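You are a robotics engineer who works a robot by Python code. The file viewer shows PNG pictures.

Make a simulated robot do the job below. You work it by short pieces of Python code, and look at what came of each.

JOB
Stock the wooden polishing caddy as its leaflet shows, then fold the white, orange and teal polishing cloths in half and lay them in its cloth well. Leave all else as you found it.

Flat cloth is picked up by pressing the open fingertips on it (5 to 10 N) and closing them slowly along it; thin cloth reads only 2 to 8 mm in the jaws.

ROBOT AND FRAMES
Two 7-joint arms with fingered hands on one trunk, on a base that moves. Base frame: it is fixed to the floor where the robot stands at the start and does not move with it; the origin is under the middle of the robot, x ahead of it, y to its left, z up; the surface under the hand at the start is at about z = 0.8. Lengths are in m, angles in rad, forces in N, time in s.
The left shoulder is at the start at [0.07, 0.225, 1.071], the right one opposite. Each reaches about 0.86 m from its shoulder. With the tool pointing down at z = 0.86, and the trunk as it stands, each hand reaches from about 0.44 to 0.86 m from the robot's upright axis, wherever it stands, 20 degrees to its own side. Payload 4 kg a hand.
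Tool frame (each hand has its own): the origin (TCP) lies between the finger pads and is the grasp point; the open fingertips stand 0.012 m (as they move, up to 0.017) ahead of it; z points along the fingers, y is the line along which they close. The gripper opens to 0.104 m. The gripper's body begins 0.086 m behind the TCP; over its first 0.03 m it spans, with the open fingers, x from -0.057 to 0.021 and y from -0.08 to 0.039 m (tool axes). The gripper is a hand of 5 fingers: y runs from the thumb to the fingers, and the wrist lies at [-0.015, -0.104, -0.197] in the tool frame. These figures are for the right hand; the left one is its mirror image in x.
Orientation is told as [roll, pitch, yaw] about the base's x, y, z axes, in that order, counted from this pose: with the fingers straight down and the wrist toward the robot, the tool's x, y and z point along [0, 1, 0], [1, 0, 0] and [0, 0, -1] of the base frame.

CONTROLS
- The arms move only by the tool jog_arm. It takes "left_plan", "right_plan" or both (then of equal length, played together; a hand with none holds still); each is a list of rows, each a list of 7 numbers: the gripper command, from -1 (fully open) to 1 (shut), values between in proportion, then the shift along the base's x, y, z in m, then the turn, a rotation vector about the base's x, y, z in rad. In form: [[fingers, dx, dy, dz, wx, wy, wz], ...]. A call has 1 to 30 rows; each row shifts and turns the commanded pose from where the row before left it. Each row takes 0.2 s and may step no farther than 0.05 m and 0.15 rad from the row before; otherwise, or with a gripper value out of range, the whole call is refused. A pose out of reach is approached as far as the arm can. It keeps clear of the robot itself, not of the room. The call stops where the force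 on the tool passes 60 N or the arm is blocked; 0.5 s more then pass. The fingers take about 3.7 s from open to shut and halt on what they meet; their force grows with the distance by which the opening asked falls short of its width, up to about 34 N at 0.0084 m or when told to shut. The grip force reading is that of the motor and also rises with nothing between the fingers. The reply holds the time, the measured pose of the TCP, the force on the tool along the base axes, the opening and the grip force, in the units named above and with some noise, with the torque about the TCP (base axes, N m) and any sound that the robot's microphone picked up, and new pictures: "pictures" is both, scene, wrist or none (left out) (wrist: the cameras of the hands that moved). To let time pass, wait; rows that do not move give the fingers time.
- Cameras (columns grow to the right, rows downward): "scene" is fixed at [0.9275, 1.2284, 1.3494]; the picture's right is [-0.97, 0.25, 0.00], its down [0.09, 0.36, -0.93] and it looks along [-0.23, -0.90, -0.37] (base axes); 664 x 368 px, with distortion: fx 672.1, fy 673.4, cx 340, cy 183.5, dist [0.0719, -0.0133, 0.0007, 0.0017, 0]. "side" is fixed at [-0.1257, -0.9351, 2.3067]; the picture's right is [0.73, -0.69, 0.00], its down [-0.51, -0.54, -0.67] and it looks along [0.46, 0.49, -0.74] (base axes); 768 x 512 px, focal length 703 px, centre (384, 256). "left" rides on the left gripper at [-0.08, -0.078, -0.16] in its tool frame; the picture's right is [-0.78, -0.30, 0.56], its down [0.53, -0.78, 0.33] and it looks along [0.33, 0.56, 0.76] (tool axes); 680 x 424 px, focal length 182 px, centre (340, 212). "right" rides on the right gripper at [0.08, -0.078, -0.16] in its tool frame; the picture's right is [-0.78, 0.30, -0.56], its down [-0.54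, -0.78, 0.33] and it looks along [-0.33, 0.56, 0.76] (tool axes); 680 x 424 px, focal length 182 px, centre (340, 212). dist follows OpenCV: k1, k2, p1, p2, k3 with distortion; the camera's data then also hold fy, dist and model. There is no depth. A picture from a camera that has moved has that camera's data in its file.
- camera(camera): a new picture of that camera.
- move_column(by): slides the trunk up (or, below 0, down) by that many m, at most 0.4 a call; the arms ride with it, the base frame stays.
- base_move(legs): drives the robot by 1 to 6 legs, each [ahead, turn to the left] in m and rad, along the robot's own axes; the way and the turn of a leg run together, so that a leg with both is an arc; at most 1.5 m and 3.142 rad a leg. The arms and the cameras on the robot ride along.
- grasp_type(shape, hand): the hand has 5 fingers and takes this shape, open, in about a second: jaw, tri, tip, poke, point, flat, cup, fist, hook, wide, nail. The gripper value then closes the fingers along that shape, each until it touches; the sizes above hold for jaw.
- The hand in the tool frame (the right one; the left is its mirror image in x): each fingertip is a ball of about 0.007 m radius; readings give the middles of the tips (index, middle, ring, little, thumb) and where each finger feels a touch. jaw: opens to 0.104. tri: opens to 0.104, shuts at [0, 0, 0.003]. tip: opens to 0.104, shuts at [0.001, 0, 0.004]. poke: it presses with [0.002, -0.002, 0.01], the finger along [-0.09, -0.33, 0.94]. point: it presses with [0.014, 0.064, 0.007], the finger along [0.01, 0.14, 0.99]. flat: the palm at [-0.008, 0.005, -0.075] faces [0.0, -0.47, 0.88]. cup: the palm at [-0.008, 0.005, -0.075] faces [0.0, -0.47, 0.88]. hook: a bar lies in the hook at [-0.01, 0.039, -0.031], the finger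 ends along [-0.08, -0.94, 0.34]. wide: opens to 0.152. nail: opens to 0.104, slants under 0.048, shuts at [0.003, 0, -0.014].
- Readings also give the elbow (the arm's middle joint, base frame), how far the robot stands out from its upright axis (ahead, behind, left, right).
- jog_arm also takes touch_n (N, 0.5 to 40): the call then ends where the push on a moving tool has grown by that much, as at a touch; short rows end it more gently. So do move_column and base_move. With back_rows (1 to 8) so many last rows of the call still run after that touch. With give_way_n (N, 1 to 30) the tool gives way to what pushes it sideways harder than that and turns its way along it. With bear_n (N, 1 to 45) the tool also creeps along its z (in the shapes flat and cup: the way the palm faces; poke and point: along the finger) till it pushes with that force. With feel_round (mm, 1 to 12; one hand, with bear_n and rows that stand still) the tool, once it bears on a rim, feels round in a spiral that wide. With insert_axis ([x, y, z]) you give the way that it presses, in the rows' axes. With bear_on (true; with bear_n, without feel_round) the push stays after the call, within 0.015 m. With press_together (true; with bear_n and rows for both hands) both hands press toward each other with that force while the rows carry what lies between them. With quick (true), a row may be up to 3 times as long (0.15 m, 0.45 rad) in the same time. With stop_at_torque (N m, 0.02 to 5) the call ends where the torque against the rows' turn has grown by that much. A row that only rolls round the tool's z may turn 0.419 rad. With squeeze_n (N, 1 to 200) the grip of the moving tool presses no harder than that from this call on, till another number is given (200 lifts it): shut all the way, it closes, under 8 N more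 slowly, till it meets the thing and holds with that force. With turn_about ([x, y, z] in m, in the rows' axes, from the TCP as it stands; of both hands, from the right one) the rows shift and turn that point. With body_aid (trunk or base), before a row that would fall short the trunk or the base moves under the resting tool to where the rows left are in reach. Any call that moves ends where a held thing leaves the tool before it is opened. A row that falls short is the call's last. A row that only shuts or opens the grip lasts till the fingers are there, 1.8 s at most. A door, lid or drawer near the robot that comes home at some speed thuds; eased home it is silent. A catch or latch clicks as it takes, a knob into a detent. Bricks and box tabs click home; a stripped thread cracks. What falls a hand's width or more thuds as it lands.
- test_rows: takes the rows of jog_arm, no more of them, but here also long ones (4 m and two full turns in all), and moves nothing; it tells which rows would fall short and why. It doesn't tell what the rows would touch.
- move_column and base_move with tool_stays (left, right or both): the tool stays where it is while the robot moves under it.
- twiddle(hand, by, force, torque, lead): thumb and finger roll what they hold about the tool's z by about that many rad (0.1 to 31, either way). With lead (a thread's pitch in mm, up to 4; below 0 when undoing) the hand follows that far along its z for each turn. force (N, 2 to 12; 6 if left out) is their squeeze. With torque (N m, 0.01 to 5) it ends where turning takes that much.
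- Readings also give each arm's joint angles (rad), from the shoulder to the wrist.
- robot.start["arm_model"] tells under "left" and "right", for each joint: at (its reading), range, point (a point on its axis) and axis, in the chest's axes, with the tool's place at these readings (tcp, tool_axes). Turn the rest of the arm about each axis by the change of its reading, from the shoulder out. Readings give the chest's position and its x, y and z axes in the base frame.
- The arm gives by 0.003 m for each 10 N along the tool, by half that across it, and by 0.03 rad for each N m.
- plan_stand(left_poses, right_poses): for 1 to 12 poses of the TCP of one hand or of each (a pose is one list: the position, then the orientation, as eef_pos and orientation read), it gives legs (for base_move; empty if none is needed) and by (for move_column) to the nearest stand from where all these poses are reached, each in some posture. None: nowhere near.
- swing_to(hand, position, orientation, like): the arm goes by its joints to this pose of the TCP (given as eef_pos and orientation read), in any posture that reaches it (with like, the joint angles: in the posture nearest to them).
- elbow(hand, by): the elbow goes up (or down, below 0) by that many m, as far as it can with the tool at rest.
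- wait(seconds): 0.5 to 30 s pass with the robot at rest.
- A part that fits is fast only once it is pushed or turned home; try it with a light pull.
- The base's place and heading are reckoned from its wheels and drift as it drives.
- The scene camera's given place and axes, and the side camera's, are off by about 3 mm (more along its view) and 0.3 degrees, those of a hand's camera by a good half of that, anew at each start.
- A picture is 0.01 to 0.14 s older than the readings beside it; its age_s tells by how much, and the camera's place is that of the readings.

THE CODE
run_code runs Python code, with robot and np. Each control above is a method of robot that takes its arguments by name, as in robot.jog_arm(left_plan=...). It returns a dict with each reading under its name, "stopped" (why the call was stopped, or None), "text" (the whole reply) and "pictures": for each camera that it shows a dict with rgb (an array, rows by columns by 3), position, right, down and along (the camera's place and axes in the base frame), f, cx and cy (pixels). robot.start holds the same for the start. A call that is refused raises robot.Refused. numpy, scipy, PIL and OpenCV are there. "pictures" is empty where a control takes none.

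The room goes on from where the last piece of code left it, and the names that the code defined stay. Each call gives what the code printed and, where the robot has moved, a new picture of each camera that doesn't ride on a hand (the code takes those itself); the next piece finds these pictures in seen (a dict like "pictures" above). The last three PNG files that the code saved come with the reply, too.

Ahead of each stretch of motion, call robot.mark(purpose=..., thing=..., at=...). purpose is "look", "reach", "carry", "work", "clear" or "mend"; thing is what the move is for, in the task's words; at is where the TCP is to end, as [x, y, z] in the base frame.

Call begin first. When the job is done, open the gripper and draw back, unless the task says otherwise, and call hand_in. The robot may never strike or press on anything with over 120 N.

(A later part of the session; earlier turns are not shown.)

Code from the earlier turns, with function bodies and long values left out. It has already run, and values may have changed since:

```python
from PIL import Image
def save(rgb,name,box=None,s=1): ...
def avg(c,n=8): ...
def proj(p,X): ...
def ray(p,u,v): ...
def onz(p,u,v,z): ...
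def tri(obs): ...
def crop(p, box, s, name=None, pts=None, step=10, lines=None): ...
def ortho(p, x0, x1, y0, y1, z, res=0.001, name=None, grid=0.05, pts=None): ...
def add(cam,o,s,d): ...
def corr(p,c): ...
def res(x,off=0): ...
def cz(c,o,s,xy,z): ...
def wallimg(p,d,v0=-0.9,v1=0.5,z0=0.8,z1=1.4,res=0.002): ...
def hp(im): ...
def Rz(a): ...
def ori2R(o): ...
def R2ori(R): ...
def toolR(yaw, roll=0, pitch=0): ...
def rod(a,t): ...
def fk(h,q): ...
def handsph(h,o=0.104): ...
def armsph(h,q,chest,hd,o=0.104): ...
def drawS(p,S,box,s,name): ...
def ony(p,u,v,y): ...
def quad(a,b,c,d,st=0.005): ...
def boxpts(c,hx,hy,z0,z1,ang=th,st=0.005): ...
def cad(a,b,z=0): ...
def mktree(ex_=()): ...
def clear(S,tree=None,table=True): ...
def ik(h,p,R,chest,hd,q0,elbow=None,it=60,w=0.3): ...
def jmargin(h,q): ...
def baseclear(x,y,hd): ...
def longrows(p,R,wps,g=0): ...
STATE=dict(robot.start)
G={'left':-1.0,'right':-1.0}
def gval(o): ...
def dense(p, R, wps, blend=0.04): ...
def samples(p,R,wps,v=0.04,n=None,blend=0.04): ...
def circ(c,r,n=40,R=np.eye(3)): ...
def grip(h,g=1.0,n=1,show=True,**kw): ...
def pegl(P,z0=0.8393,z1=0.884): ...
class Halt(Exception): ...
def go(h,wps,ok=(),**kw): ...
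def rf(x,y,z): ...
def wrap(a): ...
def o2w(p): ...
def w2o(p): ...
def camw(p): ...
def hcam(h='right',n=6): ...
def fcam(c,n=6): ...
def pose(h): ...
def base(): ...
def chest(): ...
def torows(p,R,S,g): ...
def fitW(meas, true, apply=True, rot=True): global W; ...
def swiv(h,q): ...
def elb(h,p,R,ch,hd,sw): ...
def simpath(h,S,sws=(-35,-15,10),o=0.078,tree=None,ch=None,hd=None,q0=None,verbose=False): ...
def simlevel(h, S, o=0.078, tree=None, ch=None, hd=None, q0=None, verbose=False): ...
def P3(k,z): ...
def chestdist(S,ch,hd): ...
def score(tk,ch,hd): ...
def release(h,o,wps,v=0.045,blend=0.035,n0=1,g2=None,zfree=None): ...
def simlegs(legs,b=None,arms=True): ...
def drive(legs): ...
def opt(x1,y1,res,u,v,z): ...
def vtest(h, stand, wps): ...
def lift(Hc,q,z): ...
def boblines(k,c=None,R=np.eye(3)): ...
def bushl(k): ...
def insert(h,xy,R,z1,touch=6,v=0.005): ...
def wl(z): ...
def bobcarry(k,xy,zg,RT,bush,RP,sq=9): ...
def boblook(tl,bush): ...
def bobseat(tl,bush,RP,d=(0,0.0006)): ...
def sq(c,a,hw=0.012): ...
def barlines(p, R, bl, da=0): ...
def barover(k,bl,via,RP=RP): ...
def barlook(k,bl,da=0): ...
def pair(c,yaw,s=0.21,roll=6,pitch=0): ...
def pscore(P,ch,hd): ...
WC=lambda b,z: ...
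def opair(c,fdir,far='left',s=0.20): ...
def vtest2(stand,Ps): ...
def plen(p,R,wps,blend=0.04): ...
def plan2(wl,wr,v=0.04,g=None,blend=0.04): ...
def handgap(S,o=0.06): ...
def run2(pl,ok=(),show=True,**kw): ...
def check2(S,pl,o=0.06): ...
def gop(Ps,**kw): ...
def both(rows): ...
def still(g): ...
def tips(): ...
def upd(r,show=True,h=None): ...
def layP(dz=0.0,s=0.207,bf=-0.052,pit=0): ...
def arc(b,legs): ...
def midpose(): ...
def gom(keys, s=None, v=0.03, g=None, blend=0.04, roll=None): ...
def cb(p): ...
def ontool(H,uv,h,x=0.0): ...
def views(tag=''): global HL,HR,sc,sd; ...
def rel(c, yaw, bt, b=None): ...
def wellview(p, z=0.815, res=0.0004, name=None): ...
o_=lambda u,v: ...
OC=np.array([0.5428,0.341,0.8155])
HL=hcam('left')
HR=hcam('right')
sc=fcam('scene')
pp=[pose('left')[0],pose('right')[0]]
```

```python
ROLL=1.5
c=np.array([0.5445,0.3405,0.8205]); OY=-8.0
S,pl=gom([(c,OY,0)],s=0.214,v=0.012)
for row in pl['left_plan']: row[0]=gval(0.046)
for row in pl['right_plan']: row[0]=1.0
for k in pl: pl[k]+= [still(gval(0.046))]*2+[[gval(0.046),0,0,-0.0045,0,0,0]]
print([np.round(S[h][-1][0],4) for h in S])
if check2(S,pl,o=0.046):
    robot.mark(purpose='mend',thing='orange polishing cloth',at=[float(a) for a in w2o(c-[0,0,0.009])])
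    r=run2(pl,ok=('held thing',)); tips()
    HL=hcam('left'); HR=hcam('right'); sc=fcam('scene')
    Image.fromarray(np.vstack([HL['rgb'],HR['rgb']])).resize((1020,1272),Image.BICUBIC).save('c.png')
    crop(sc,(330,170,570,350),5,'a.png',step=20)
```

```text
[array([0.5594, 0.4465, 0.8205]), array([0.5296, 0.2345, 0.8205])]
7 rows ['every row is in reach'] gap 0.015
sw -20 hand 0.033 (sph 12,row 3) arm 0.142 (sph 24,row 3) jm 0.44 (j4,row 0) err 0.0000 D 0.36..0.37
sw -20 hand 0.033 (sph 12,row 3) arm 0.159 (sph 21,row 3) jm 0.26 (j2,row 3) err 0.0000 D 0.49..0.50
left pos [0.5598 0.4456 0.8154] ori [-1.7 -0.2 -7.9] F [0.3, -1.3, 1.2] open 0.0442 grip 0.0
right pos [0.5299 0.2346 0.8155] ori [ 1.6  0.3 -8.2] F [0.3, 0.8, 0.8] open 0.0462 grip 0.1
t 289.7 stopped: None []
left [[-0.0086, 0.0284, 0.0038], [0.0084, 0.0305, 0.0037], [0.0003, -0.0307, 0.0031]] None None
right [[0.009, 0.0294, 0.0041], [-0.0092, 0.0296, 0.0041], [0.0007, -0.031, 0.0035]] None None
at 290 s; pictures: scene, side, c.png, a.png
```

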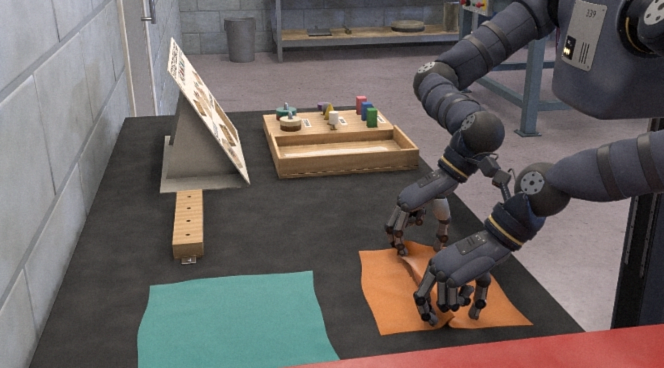

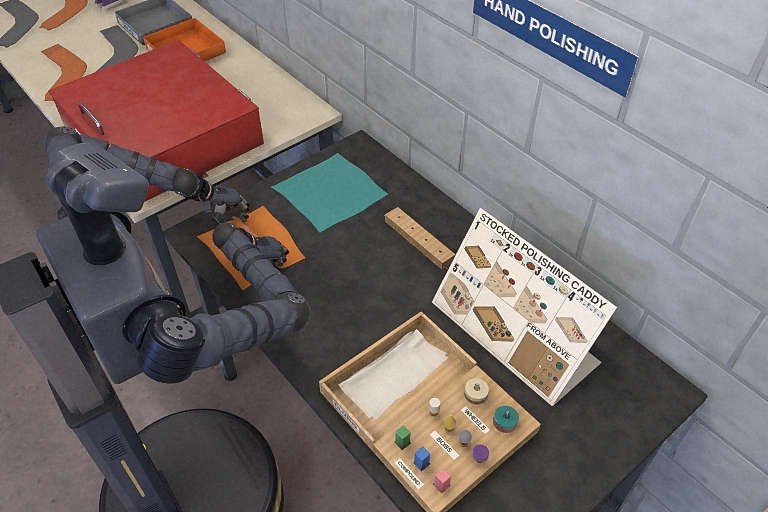

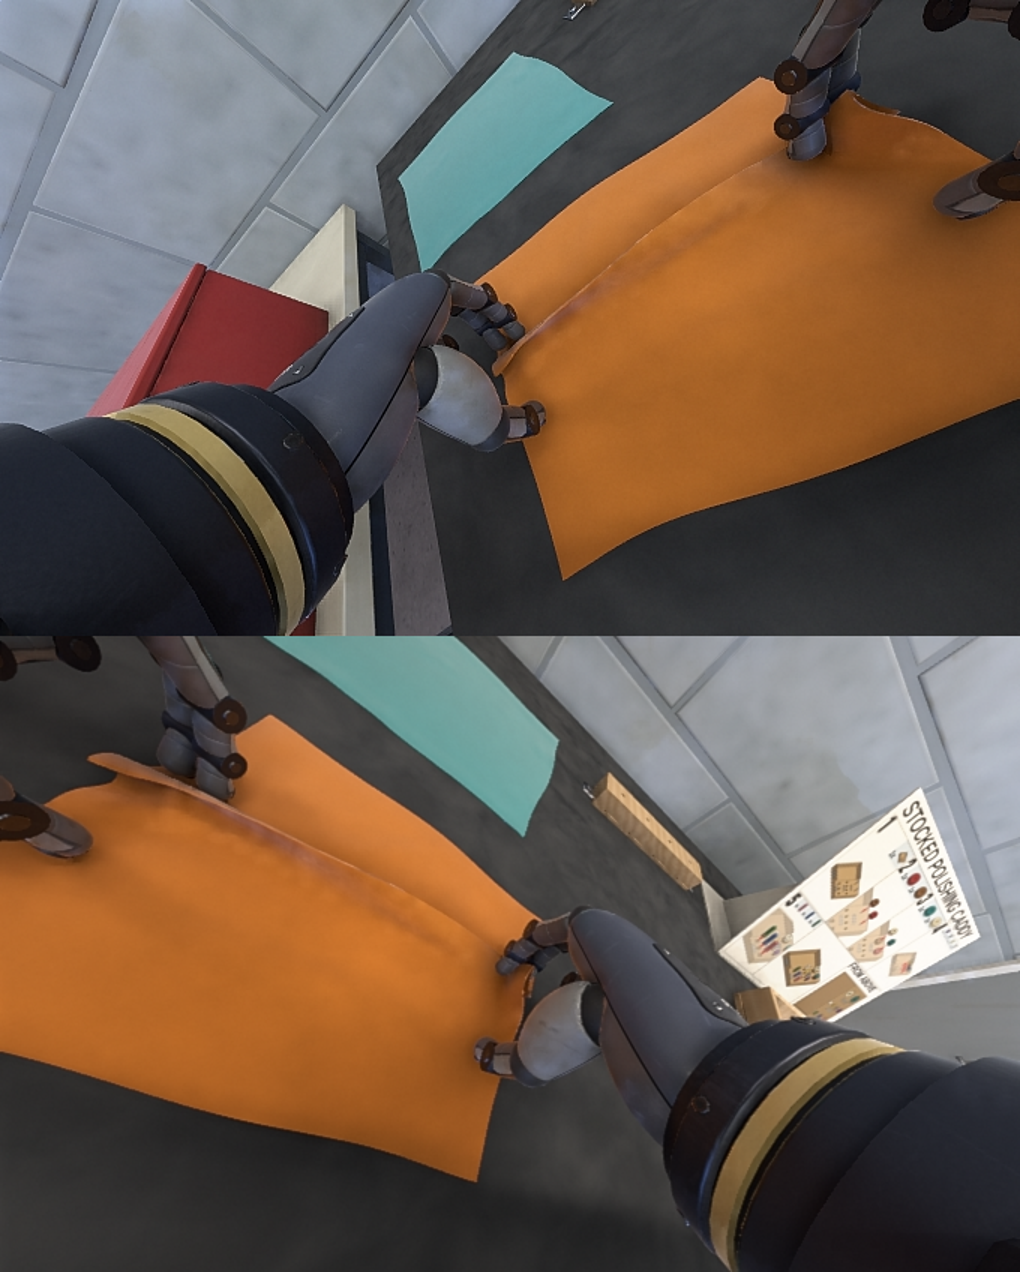

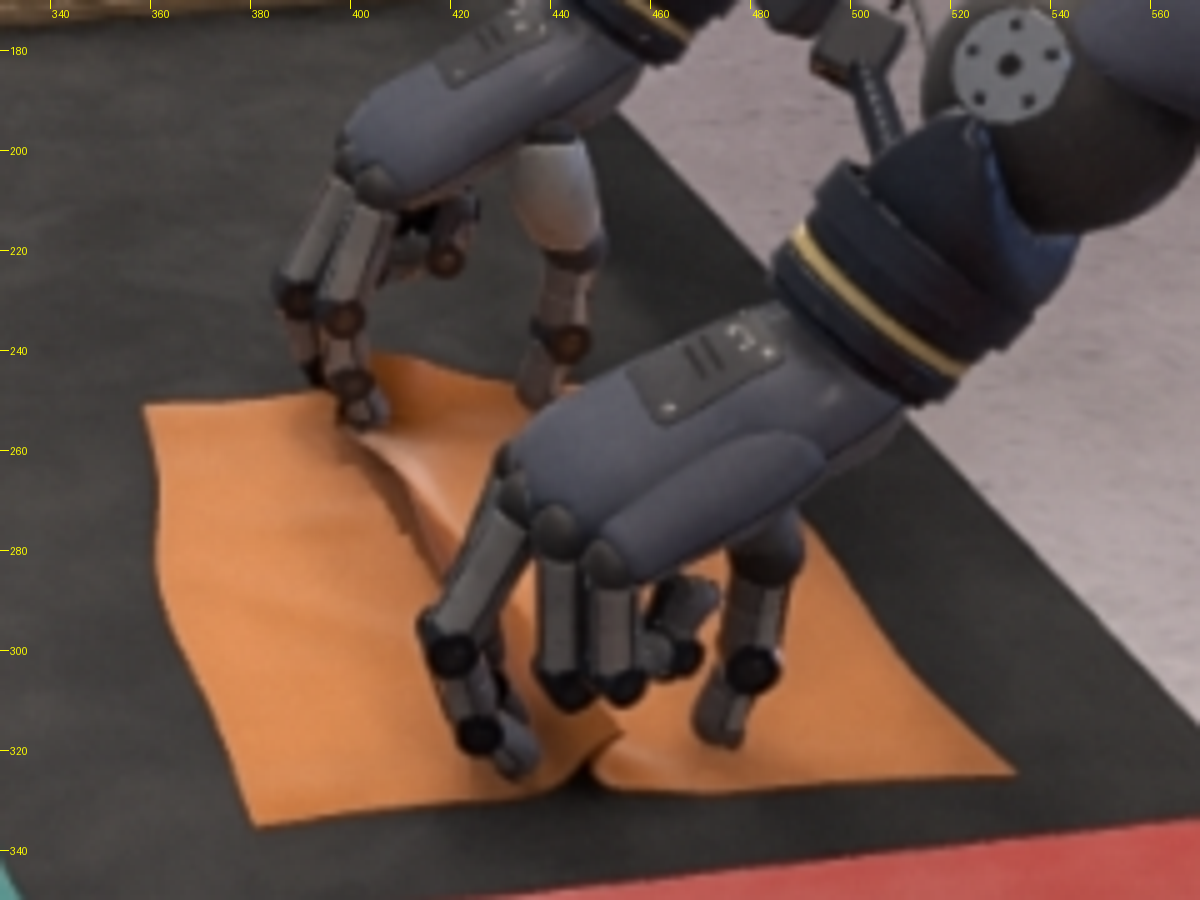

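```python
def tipsw(h):
    p,R=pose(h); return [p+R@np.array(t) for t in np.array(STATE[h+'_fingertips'])[[0,1,4]]]
pp=tipsw('left')+tipsw('right')
Image.fromarray(np.hstack([np.array(ortho(p,0.38,0.72,0.17,0.53,0.802,0.0005,pts=pp)) for p in(HL,HR)])).save('a.png')
crop(HL,(470,30,680,180),5,'b.png',step=20); crop(HR,(0,40,220,180),5,'c.png',step=20)
print(np.round(pp,3))
```

```text
[[0.587 0.433 0.812]
 [0.591 0.45  0.812]
 [0.529 0.45  0.812]
 [0.56  0.239 0.812]
 [0.558 0.221 0.811]
 [0.499 0.24  0.812]]
at 290 s; pictures: a.png, b.png, c.png
```

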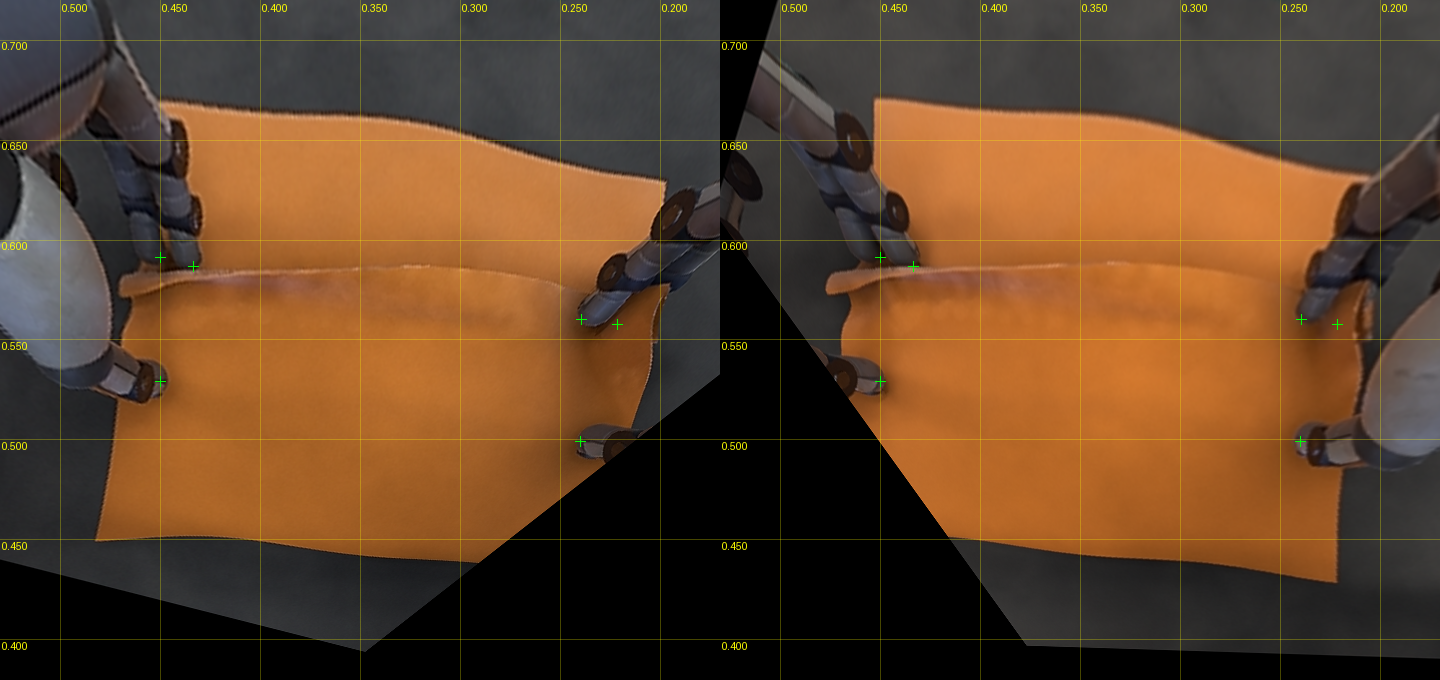

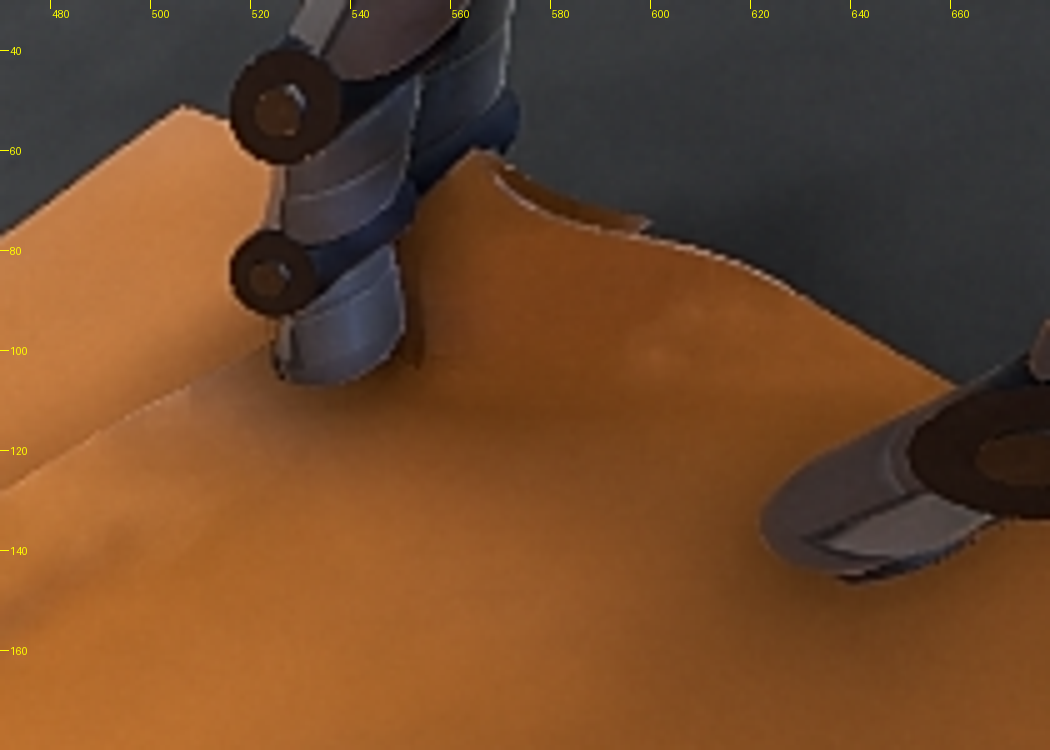

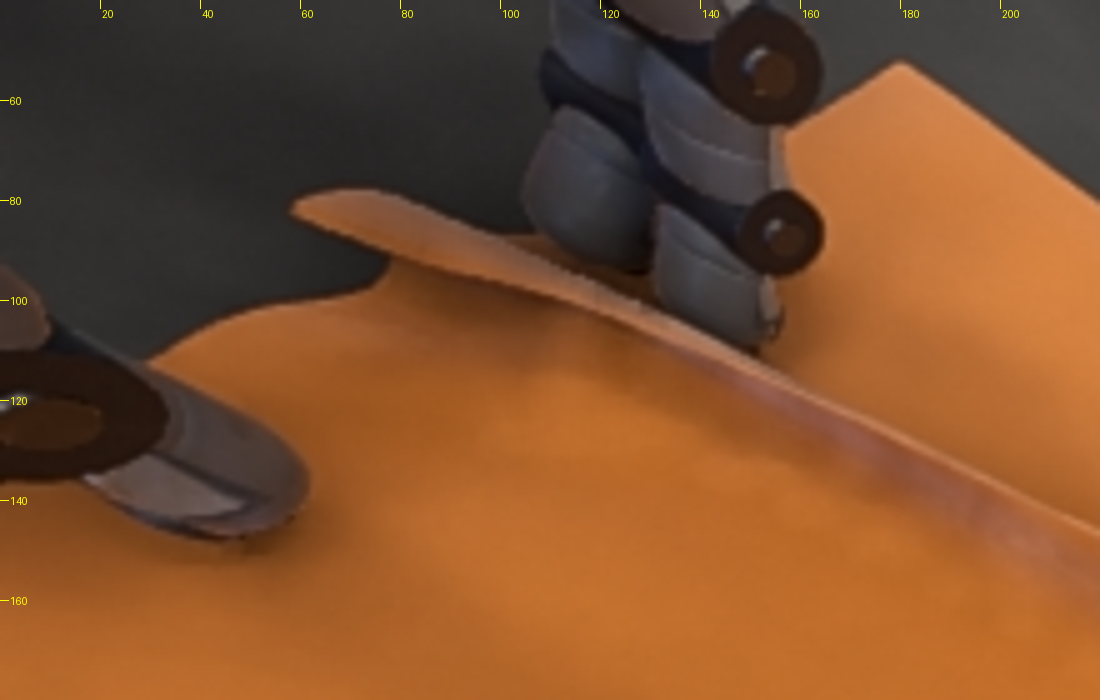

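```python
p,R=pose('right'); q=np.array([0.562,0.2325,0.8158])
S=samples(p,R,[(p+[0,0,0.022],R,0.01),(q+[0,0,0.022],R,0.01),(q,R)],0.015)
rows=torows(p,R,S,[gval(0.046)]*2+[gval(0.036)]*(len(S)-2)); G['right']=gval(0.036)
r=upd(robot.jog_arm(right_plan=rows),h='right')
assert not r['stopped']
pl={'left_plan':[still(gval(0.046))]*5+[still(-1.0)]*2,'right_plan':[still(gval(0.036))]*5+[still(-1.0)]*2}
r=run2(pl,bear_n=7,ok=('held thing',)); tips()
HL=hcam('left'); HR=hcam('right'); sc=fcam('scene')
pp=tipsw('left')+tipsw('right')
Image.fromarray(np.hstack([np.array(ortho(p,0.36,0.74,0.17,0.53,0.802,0.0005,pts=pp)) for p in(HL,HR)])).save('b.png')
Image.fromarray(np.vstack([HL['rgb'],HR['rgb']])).resize((1020,1272),Image.BICUBIC).save('c.png')
crop(sc,(330,170,570,350),5,'a.png',step=20)
```

```text
right pos [0.562  0.2329 0.8162] ori [ 1.6  0.3 -8.2] F [0.5, 1.6, 0.4] open 0.034 grip 0.1
t 291.7 stopped: None []
left pos [0.5619 0.445  0.8115] ori [-1.4 -1.1 -8.2] F [3.6, -2.3, 7.5] open 0.0992 grip 0.1
right pos [0.5645 0.2326 0.8115] ori [ 1.5 -1.1 -8. ] F [4.0, 0.6, 8.4] open 0.1006 grip 0.1
t 295.3 stopped: None []
left [[-0.0081, 0.0579, 0.0031], [0.0076, 0.0564, 0.0037], [0.0003, -0.0593, 0.0018]] None [1.28, -0.66, 5.03]
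right [[0.0086, 0.0567, 0.0045], [-0.0089, 0.0575, 0.0043], [0.0002, -0.0577, 0.0022]] None [1.27, 0.81, 5.83]
at 295 s; pictures: scene, side, b.png, c.png, a.png
```

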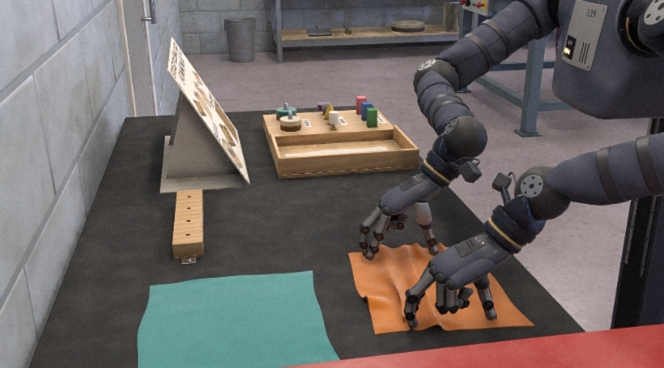

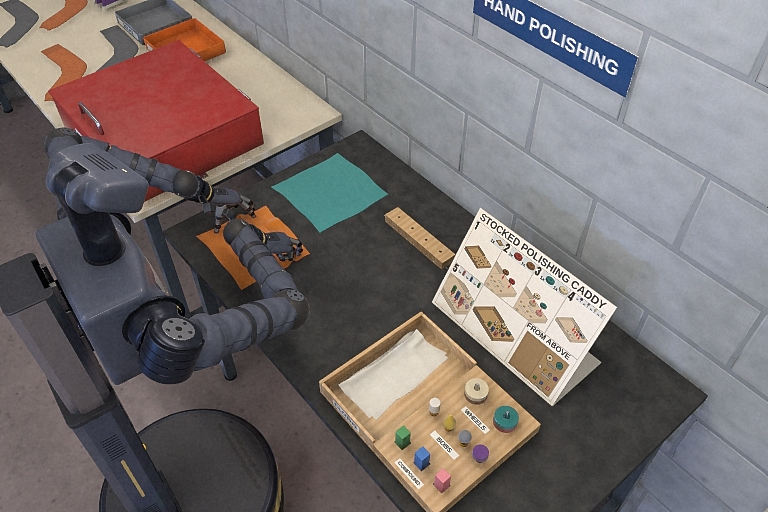

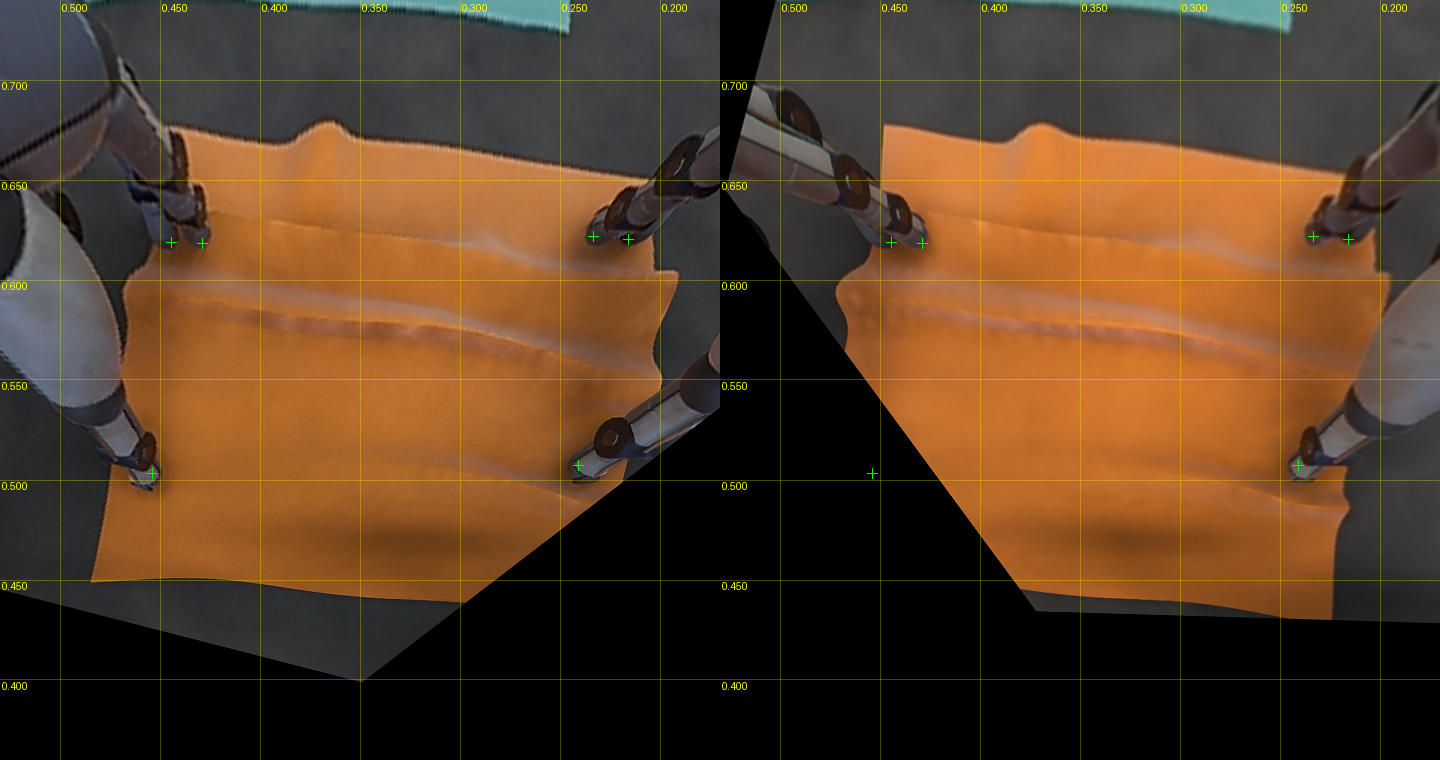

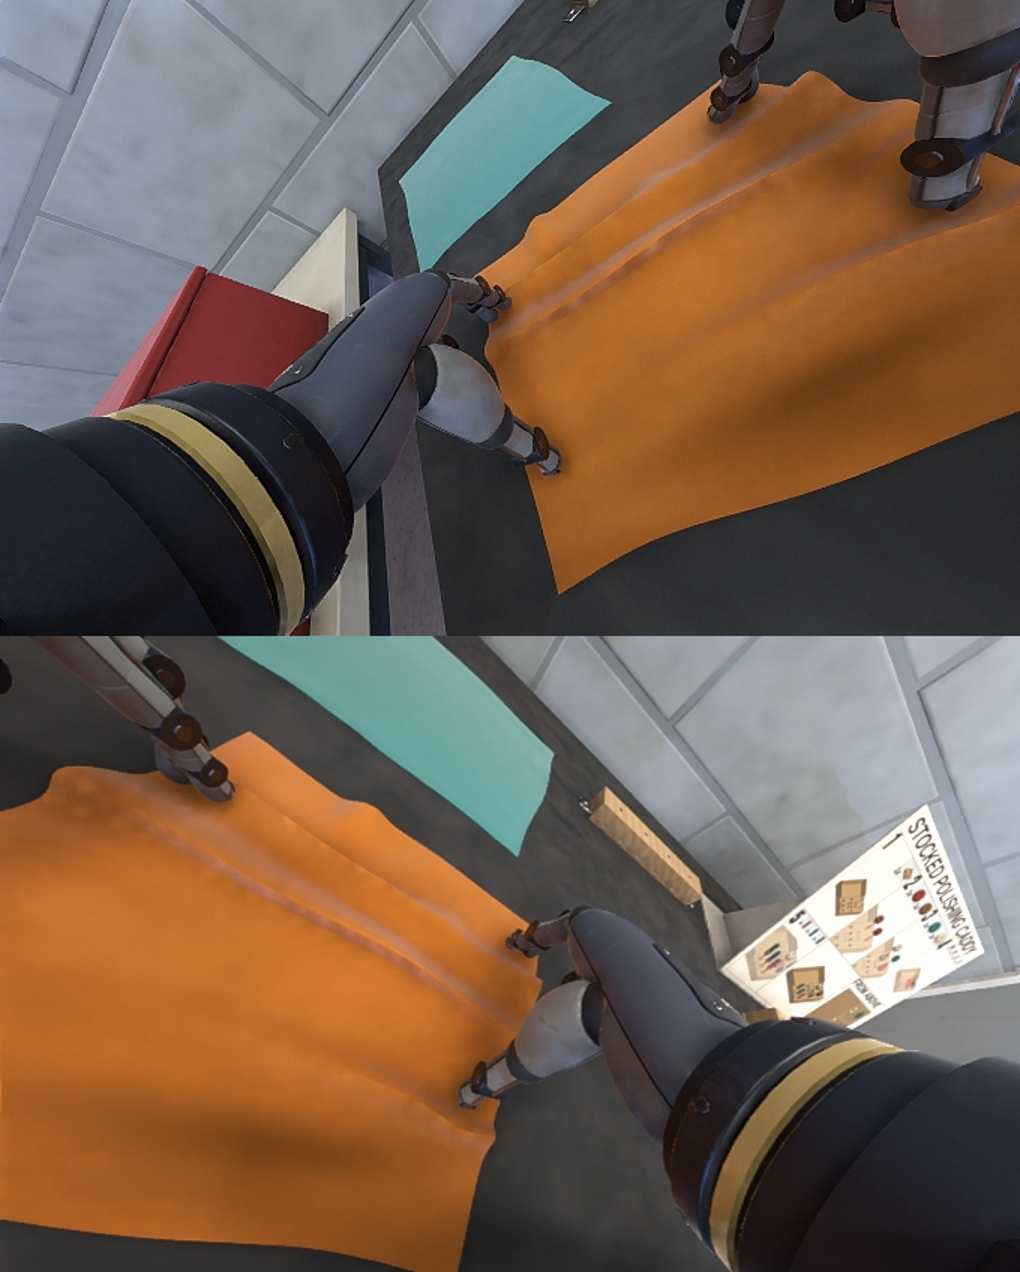

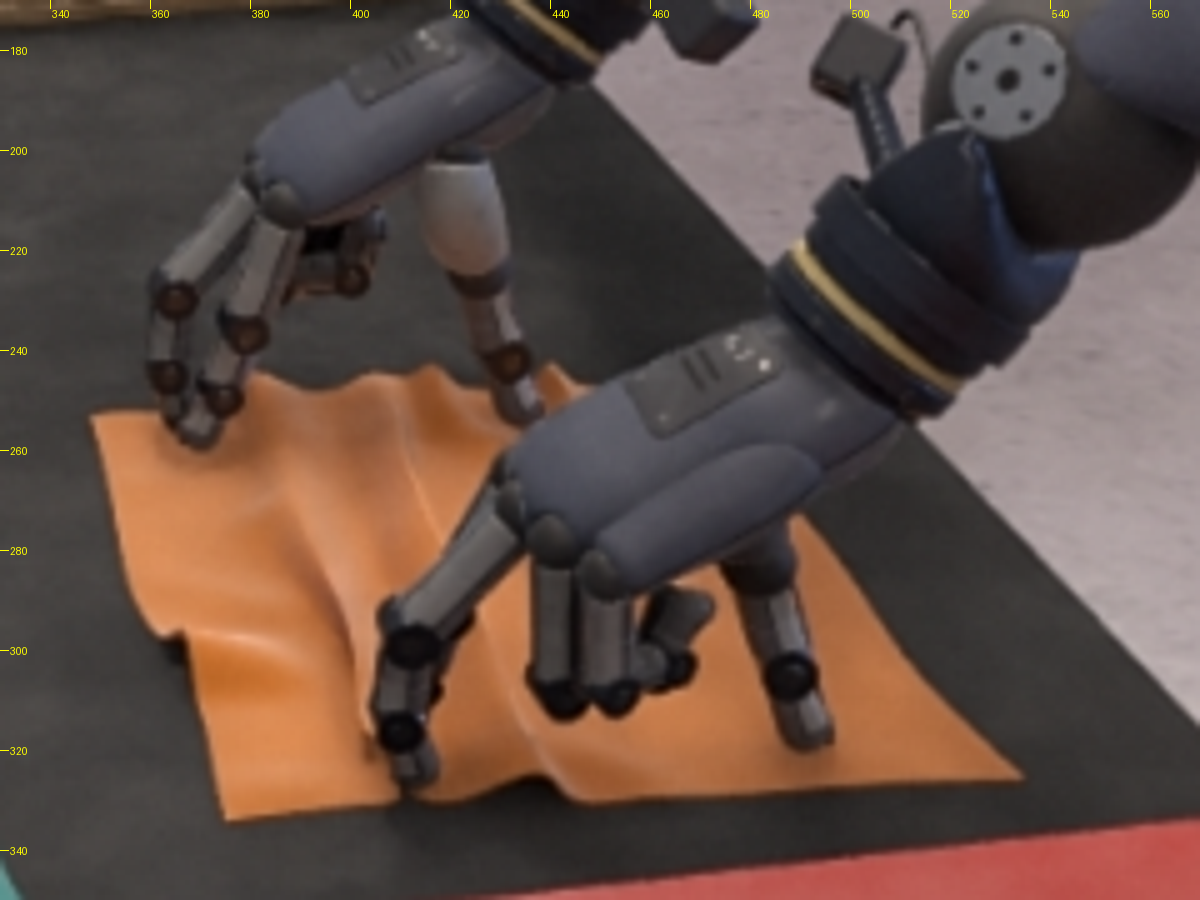

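```python
sc=fcam('scene',12); HL=hcam('left',10); HR=hcam('right',10); sd=fcam('side',10)
crop(sc,(365,300,545,345),8,'a.png',step=10)
crop(HL,(460,30,680,170),6,'b.png',step=10)
crop(HR,(0,50,190,130),7,'c.png',step=10)
```

```text
at 295 s; pictures: a.png, b.png, c.png
```

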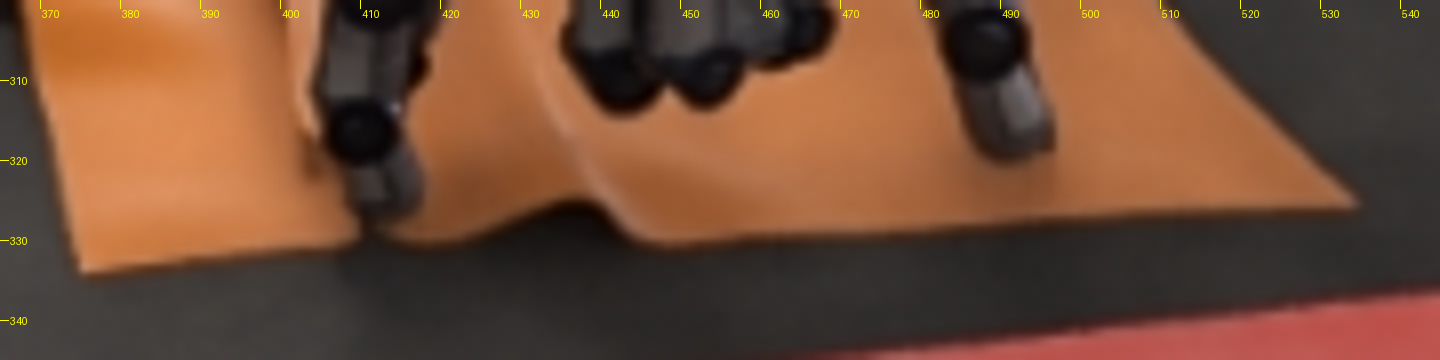

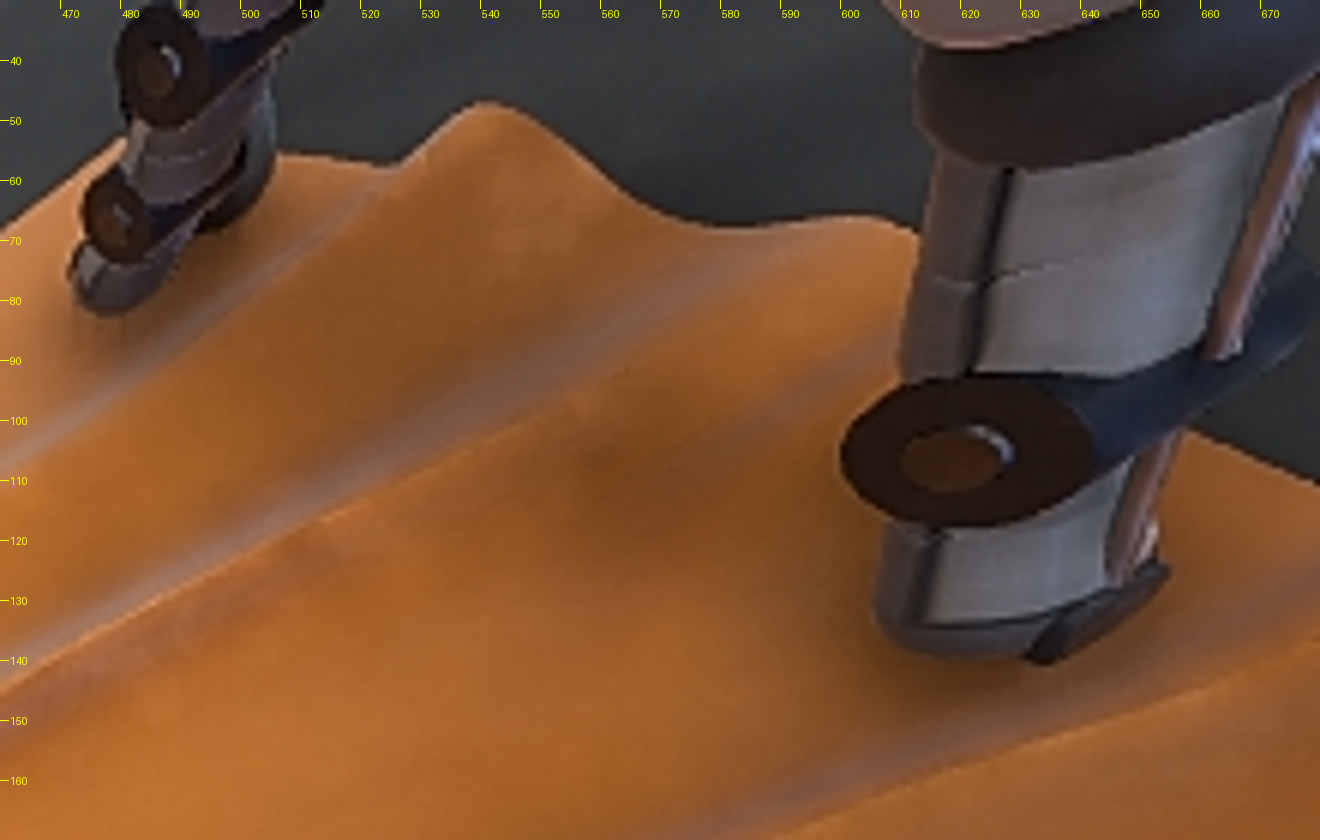

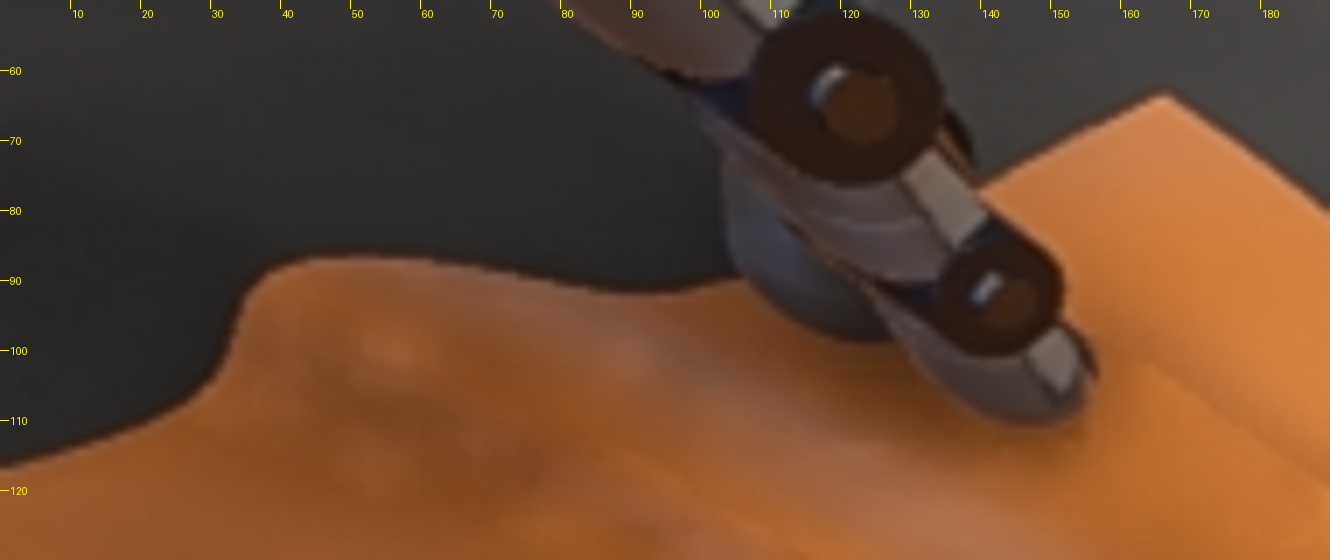

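```python
L=[onz(sc,*u,0.802) for u in[(534.7,325.7),(490,327.7),(447,330.3),(420,330.3),(409,330.5),(375,334)]]
print(np.round(L,4))
cr,e=tri([(sc,(437,325)),(HR,(41,87.5))]); print(cr,e)
print('near corner to foot',np.linalg.norm(L[1]-L[0])+np.linalg.norm(L[2]-L[1]),'foot to crest',np.linalg.norm(cr-L[2]),'crest to far foot',np.linalg.norm(cr-L[3]),'to far corner',np.linalg.norm(L[5]-L[3]))
crop(sc,(340,230,480,270),10,'a.png',step=10)
crop(HR,(280,240,370,424),6,'b.png',step=10)
crop(sd,(185,195,325,300),9,'c.png',step=10)
for a,b in[((380,244.5),(541,47)),((405,244.5),(602,66))]:
    print(tri([(sc,a),(HL,b)]))
```

```text
[[0.4494 0.4848 0.802 ]
 [0.5137 0.4742 0.802 ]
 [0.5758 0.4654 0.802 ]
 [0.6131 0.456  0.802 ]
 [0.6285 0.4526 0.802 ]
 [0.6781 0.4488 0.802 ]]
[0.5899546  0.46368357 0.81174991] [[0.6, 0.1], [1.5, -0.2]]
near corner to foot 0.127991717166383 foot to crest 0.017230894069302838 crest to far foot 0.026294658179044895 to far corner 0.06534567858882344
(array([0.5933117 , 0.20514551, 0.81451871]), [[-0.1, -0.2], [-0.1, 0.4]])
(array([0.54796478, 0.20912384, 0.81080529]), [[-0.1, -0.2], [-0.2, 0.4]])
at 295 s; pictures: a.png, b.png, c.png
```

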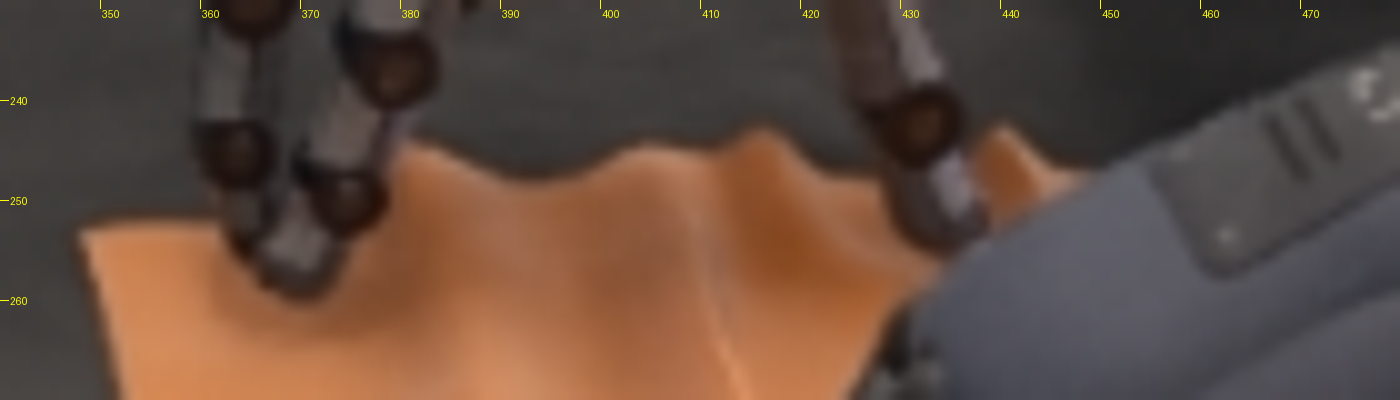

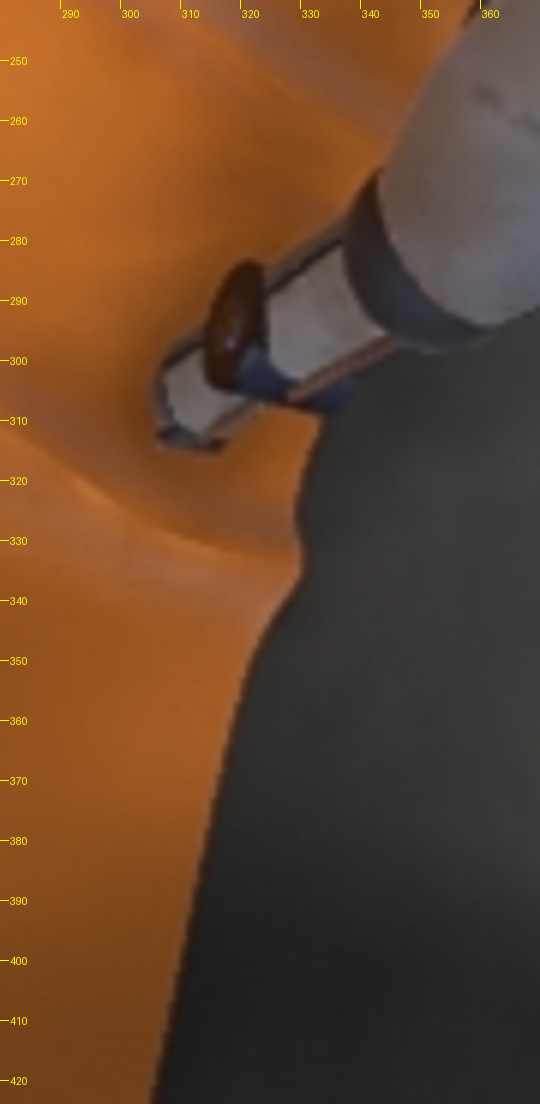

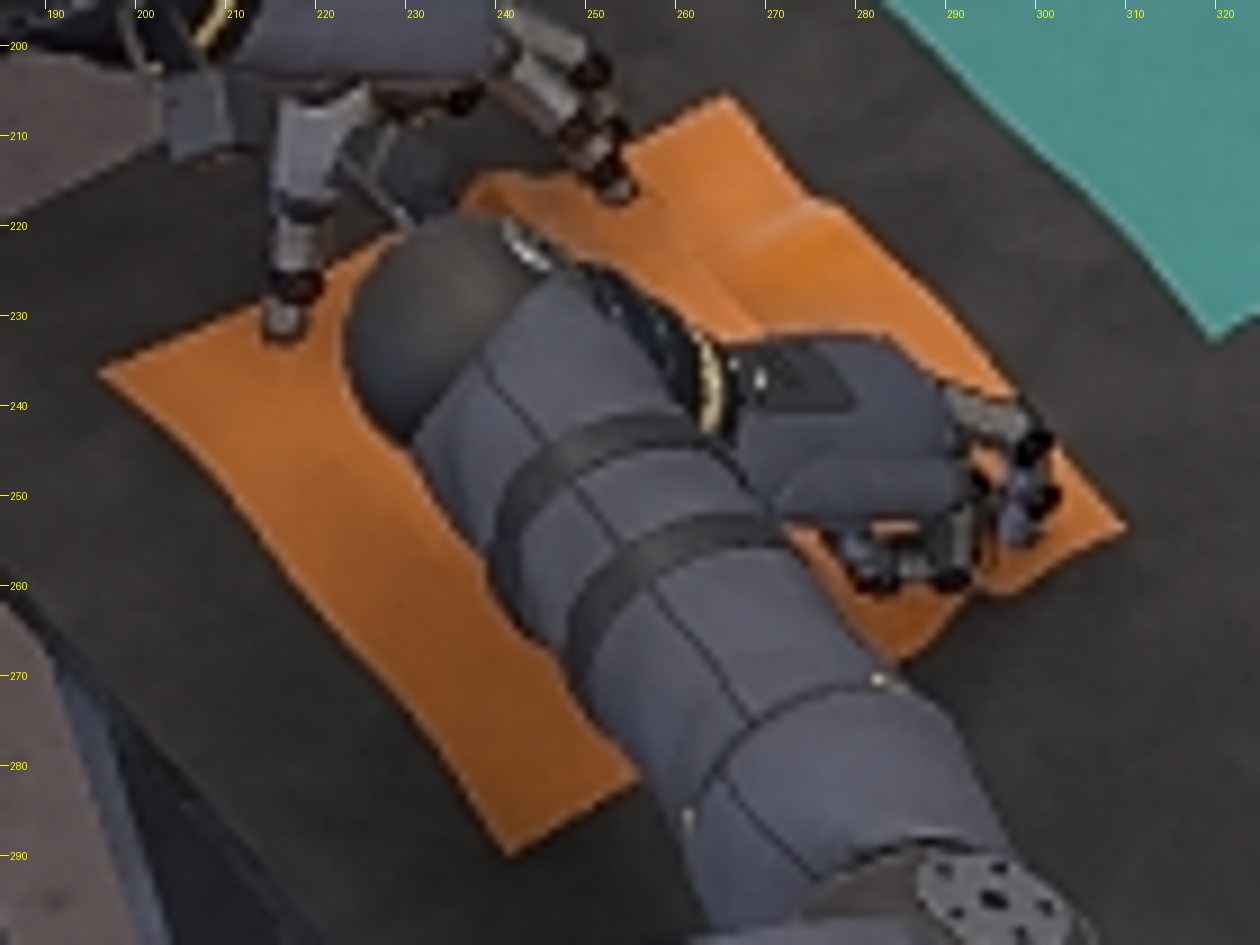

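```python
c=np.array([0.560,0.336,0.8165]); OY=-9.7; c0=midpose()[0]
S,pl=gom([(c0+[0,0,0.022],-8.5,0,0.006),(c+[0,0,0.017],OY,0)],s=0.213,v=0.012)
n=len(pl['left_plan'])
for k in pl:
    for i,row in enumerate(pl[k]): row[0]=-1.0 if i<2 else gval(0.034)
    pl[k]+=[still(gval(0.034))]*2+[[gval(0.034),0,0,d,0,0,0] for d in(-0.009,-0.008)]
print([np.round(S[h][-1][0],4) for h in S])
if check2(S,pl,o=0.046):
    robot.mark(purpose='mend',thing='orange polishing cloth',at=[float(a) for a in w2o(c-[0,0,0.006])])
    r=run2(pl,ok=('held thing',)); tips()
    HL=hcam('left'); HR=hcam('right'); sc=fcam('scene')
    pp=tipsw('left')+tipsw('right')
    Image.fromarray(np.hstack([np.array(ortho(p,0.36,0.74,0.17,0.53,0.802,0.0005,pts=pp)) for p in(HL,HR)])).save('b.png')
    Image.fromarray(np.vstack([HL['rgb'],HR['rgb']])).resize((1020,1272),Image.BICUBIC).save('c.png')
    crop(sc,(330,170,570,350),5,'a.png',step=20)
```

```text
[array([0.5779, 0.441 , 0.8335]), array([0.5421, 0.231 , 0.8335])]
8 rows ['every row is in reach'] gap 0.013
sw -20 hand 0.027 (sph 12,row 0) arm 0.135 (sph 23,row 2) jm 0.51 (j4,row 0) err 0.0000 D 0.38..0.38
sw -20 hand 0.027 (sph 12,row 0) arm 0.161 (sph 21,row 0) jm 0.25 (j2,row 0) err 0.0000 D 0.50..0.52
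left pos [0.5753 0.4421 0.8126] ori [-1.6  0.9 -9.5] F [-0.5, -0.3, 3.2] open 0.0308 grip 0.0
right pos [0.5406 0.2309 0.8134] ori [ 1.7  0.8 -9.4] F [2.6, -0.9, 5.0] open 0.044 grip 0.0
t 297.4 stopped: None []
left [[-0.0083, 0.0221, 0.0043], [0.0091, 0.0224, 0.0027], [0.0005, -0.0228, 0.0036]] None None
right [[0.0084, 0.0238, 0.0034], [-0.009, 0.0405, 0.0044], [0.0, -0.0252, 0.0031]] None None
at 299 s; pictures: scene, side, b.png, c.png, a.png
```

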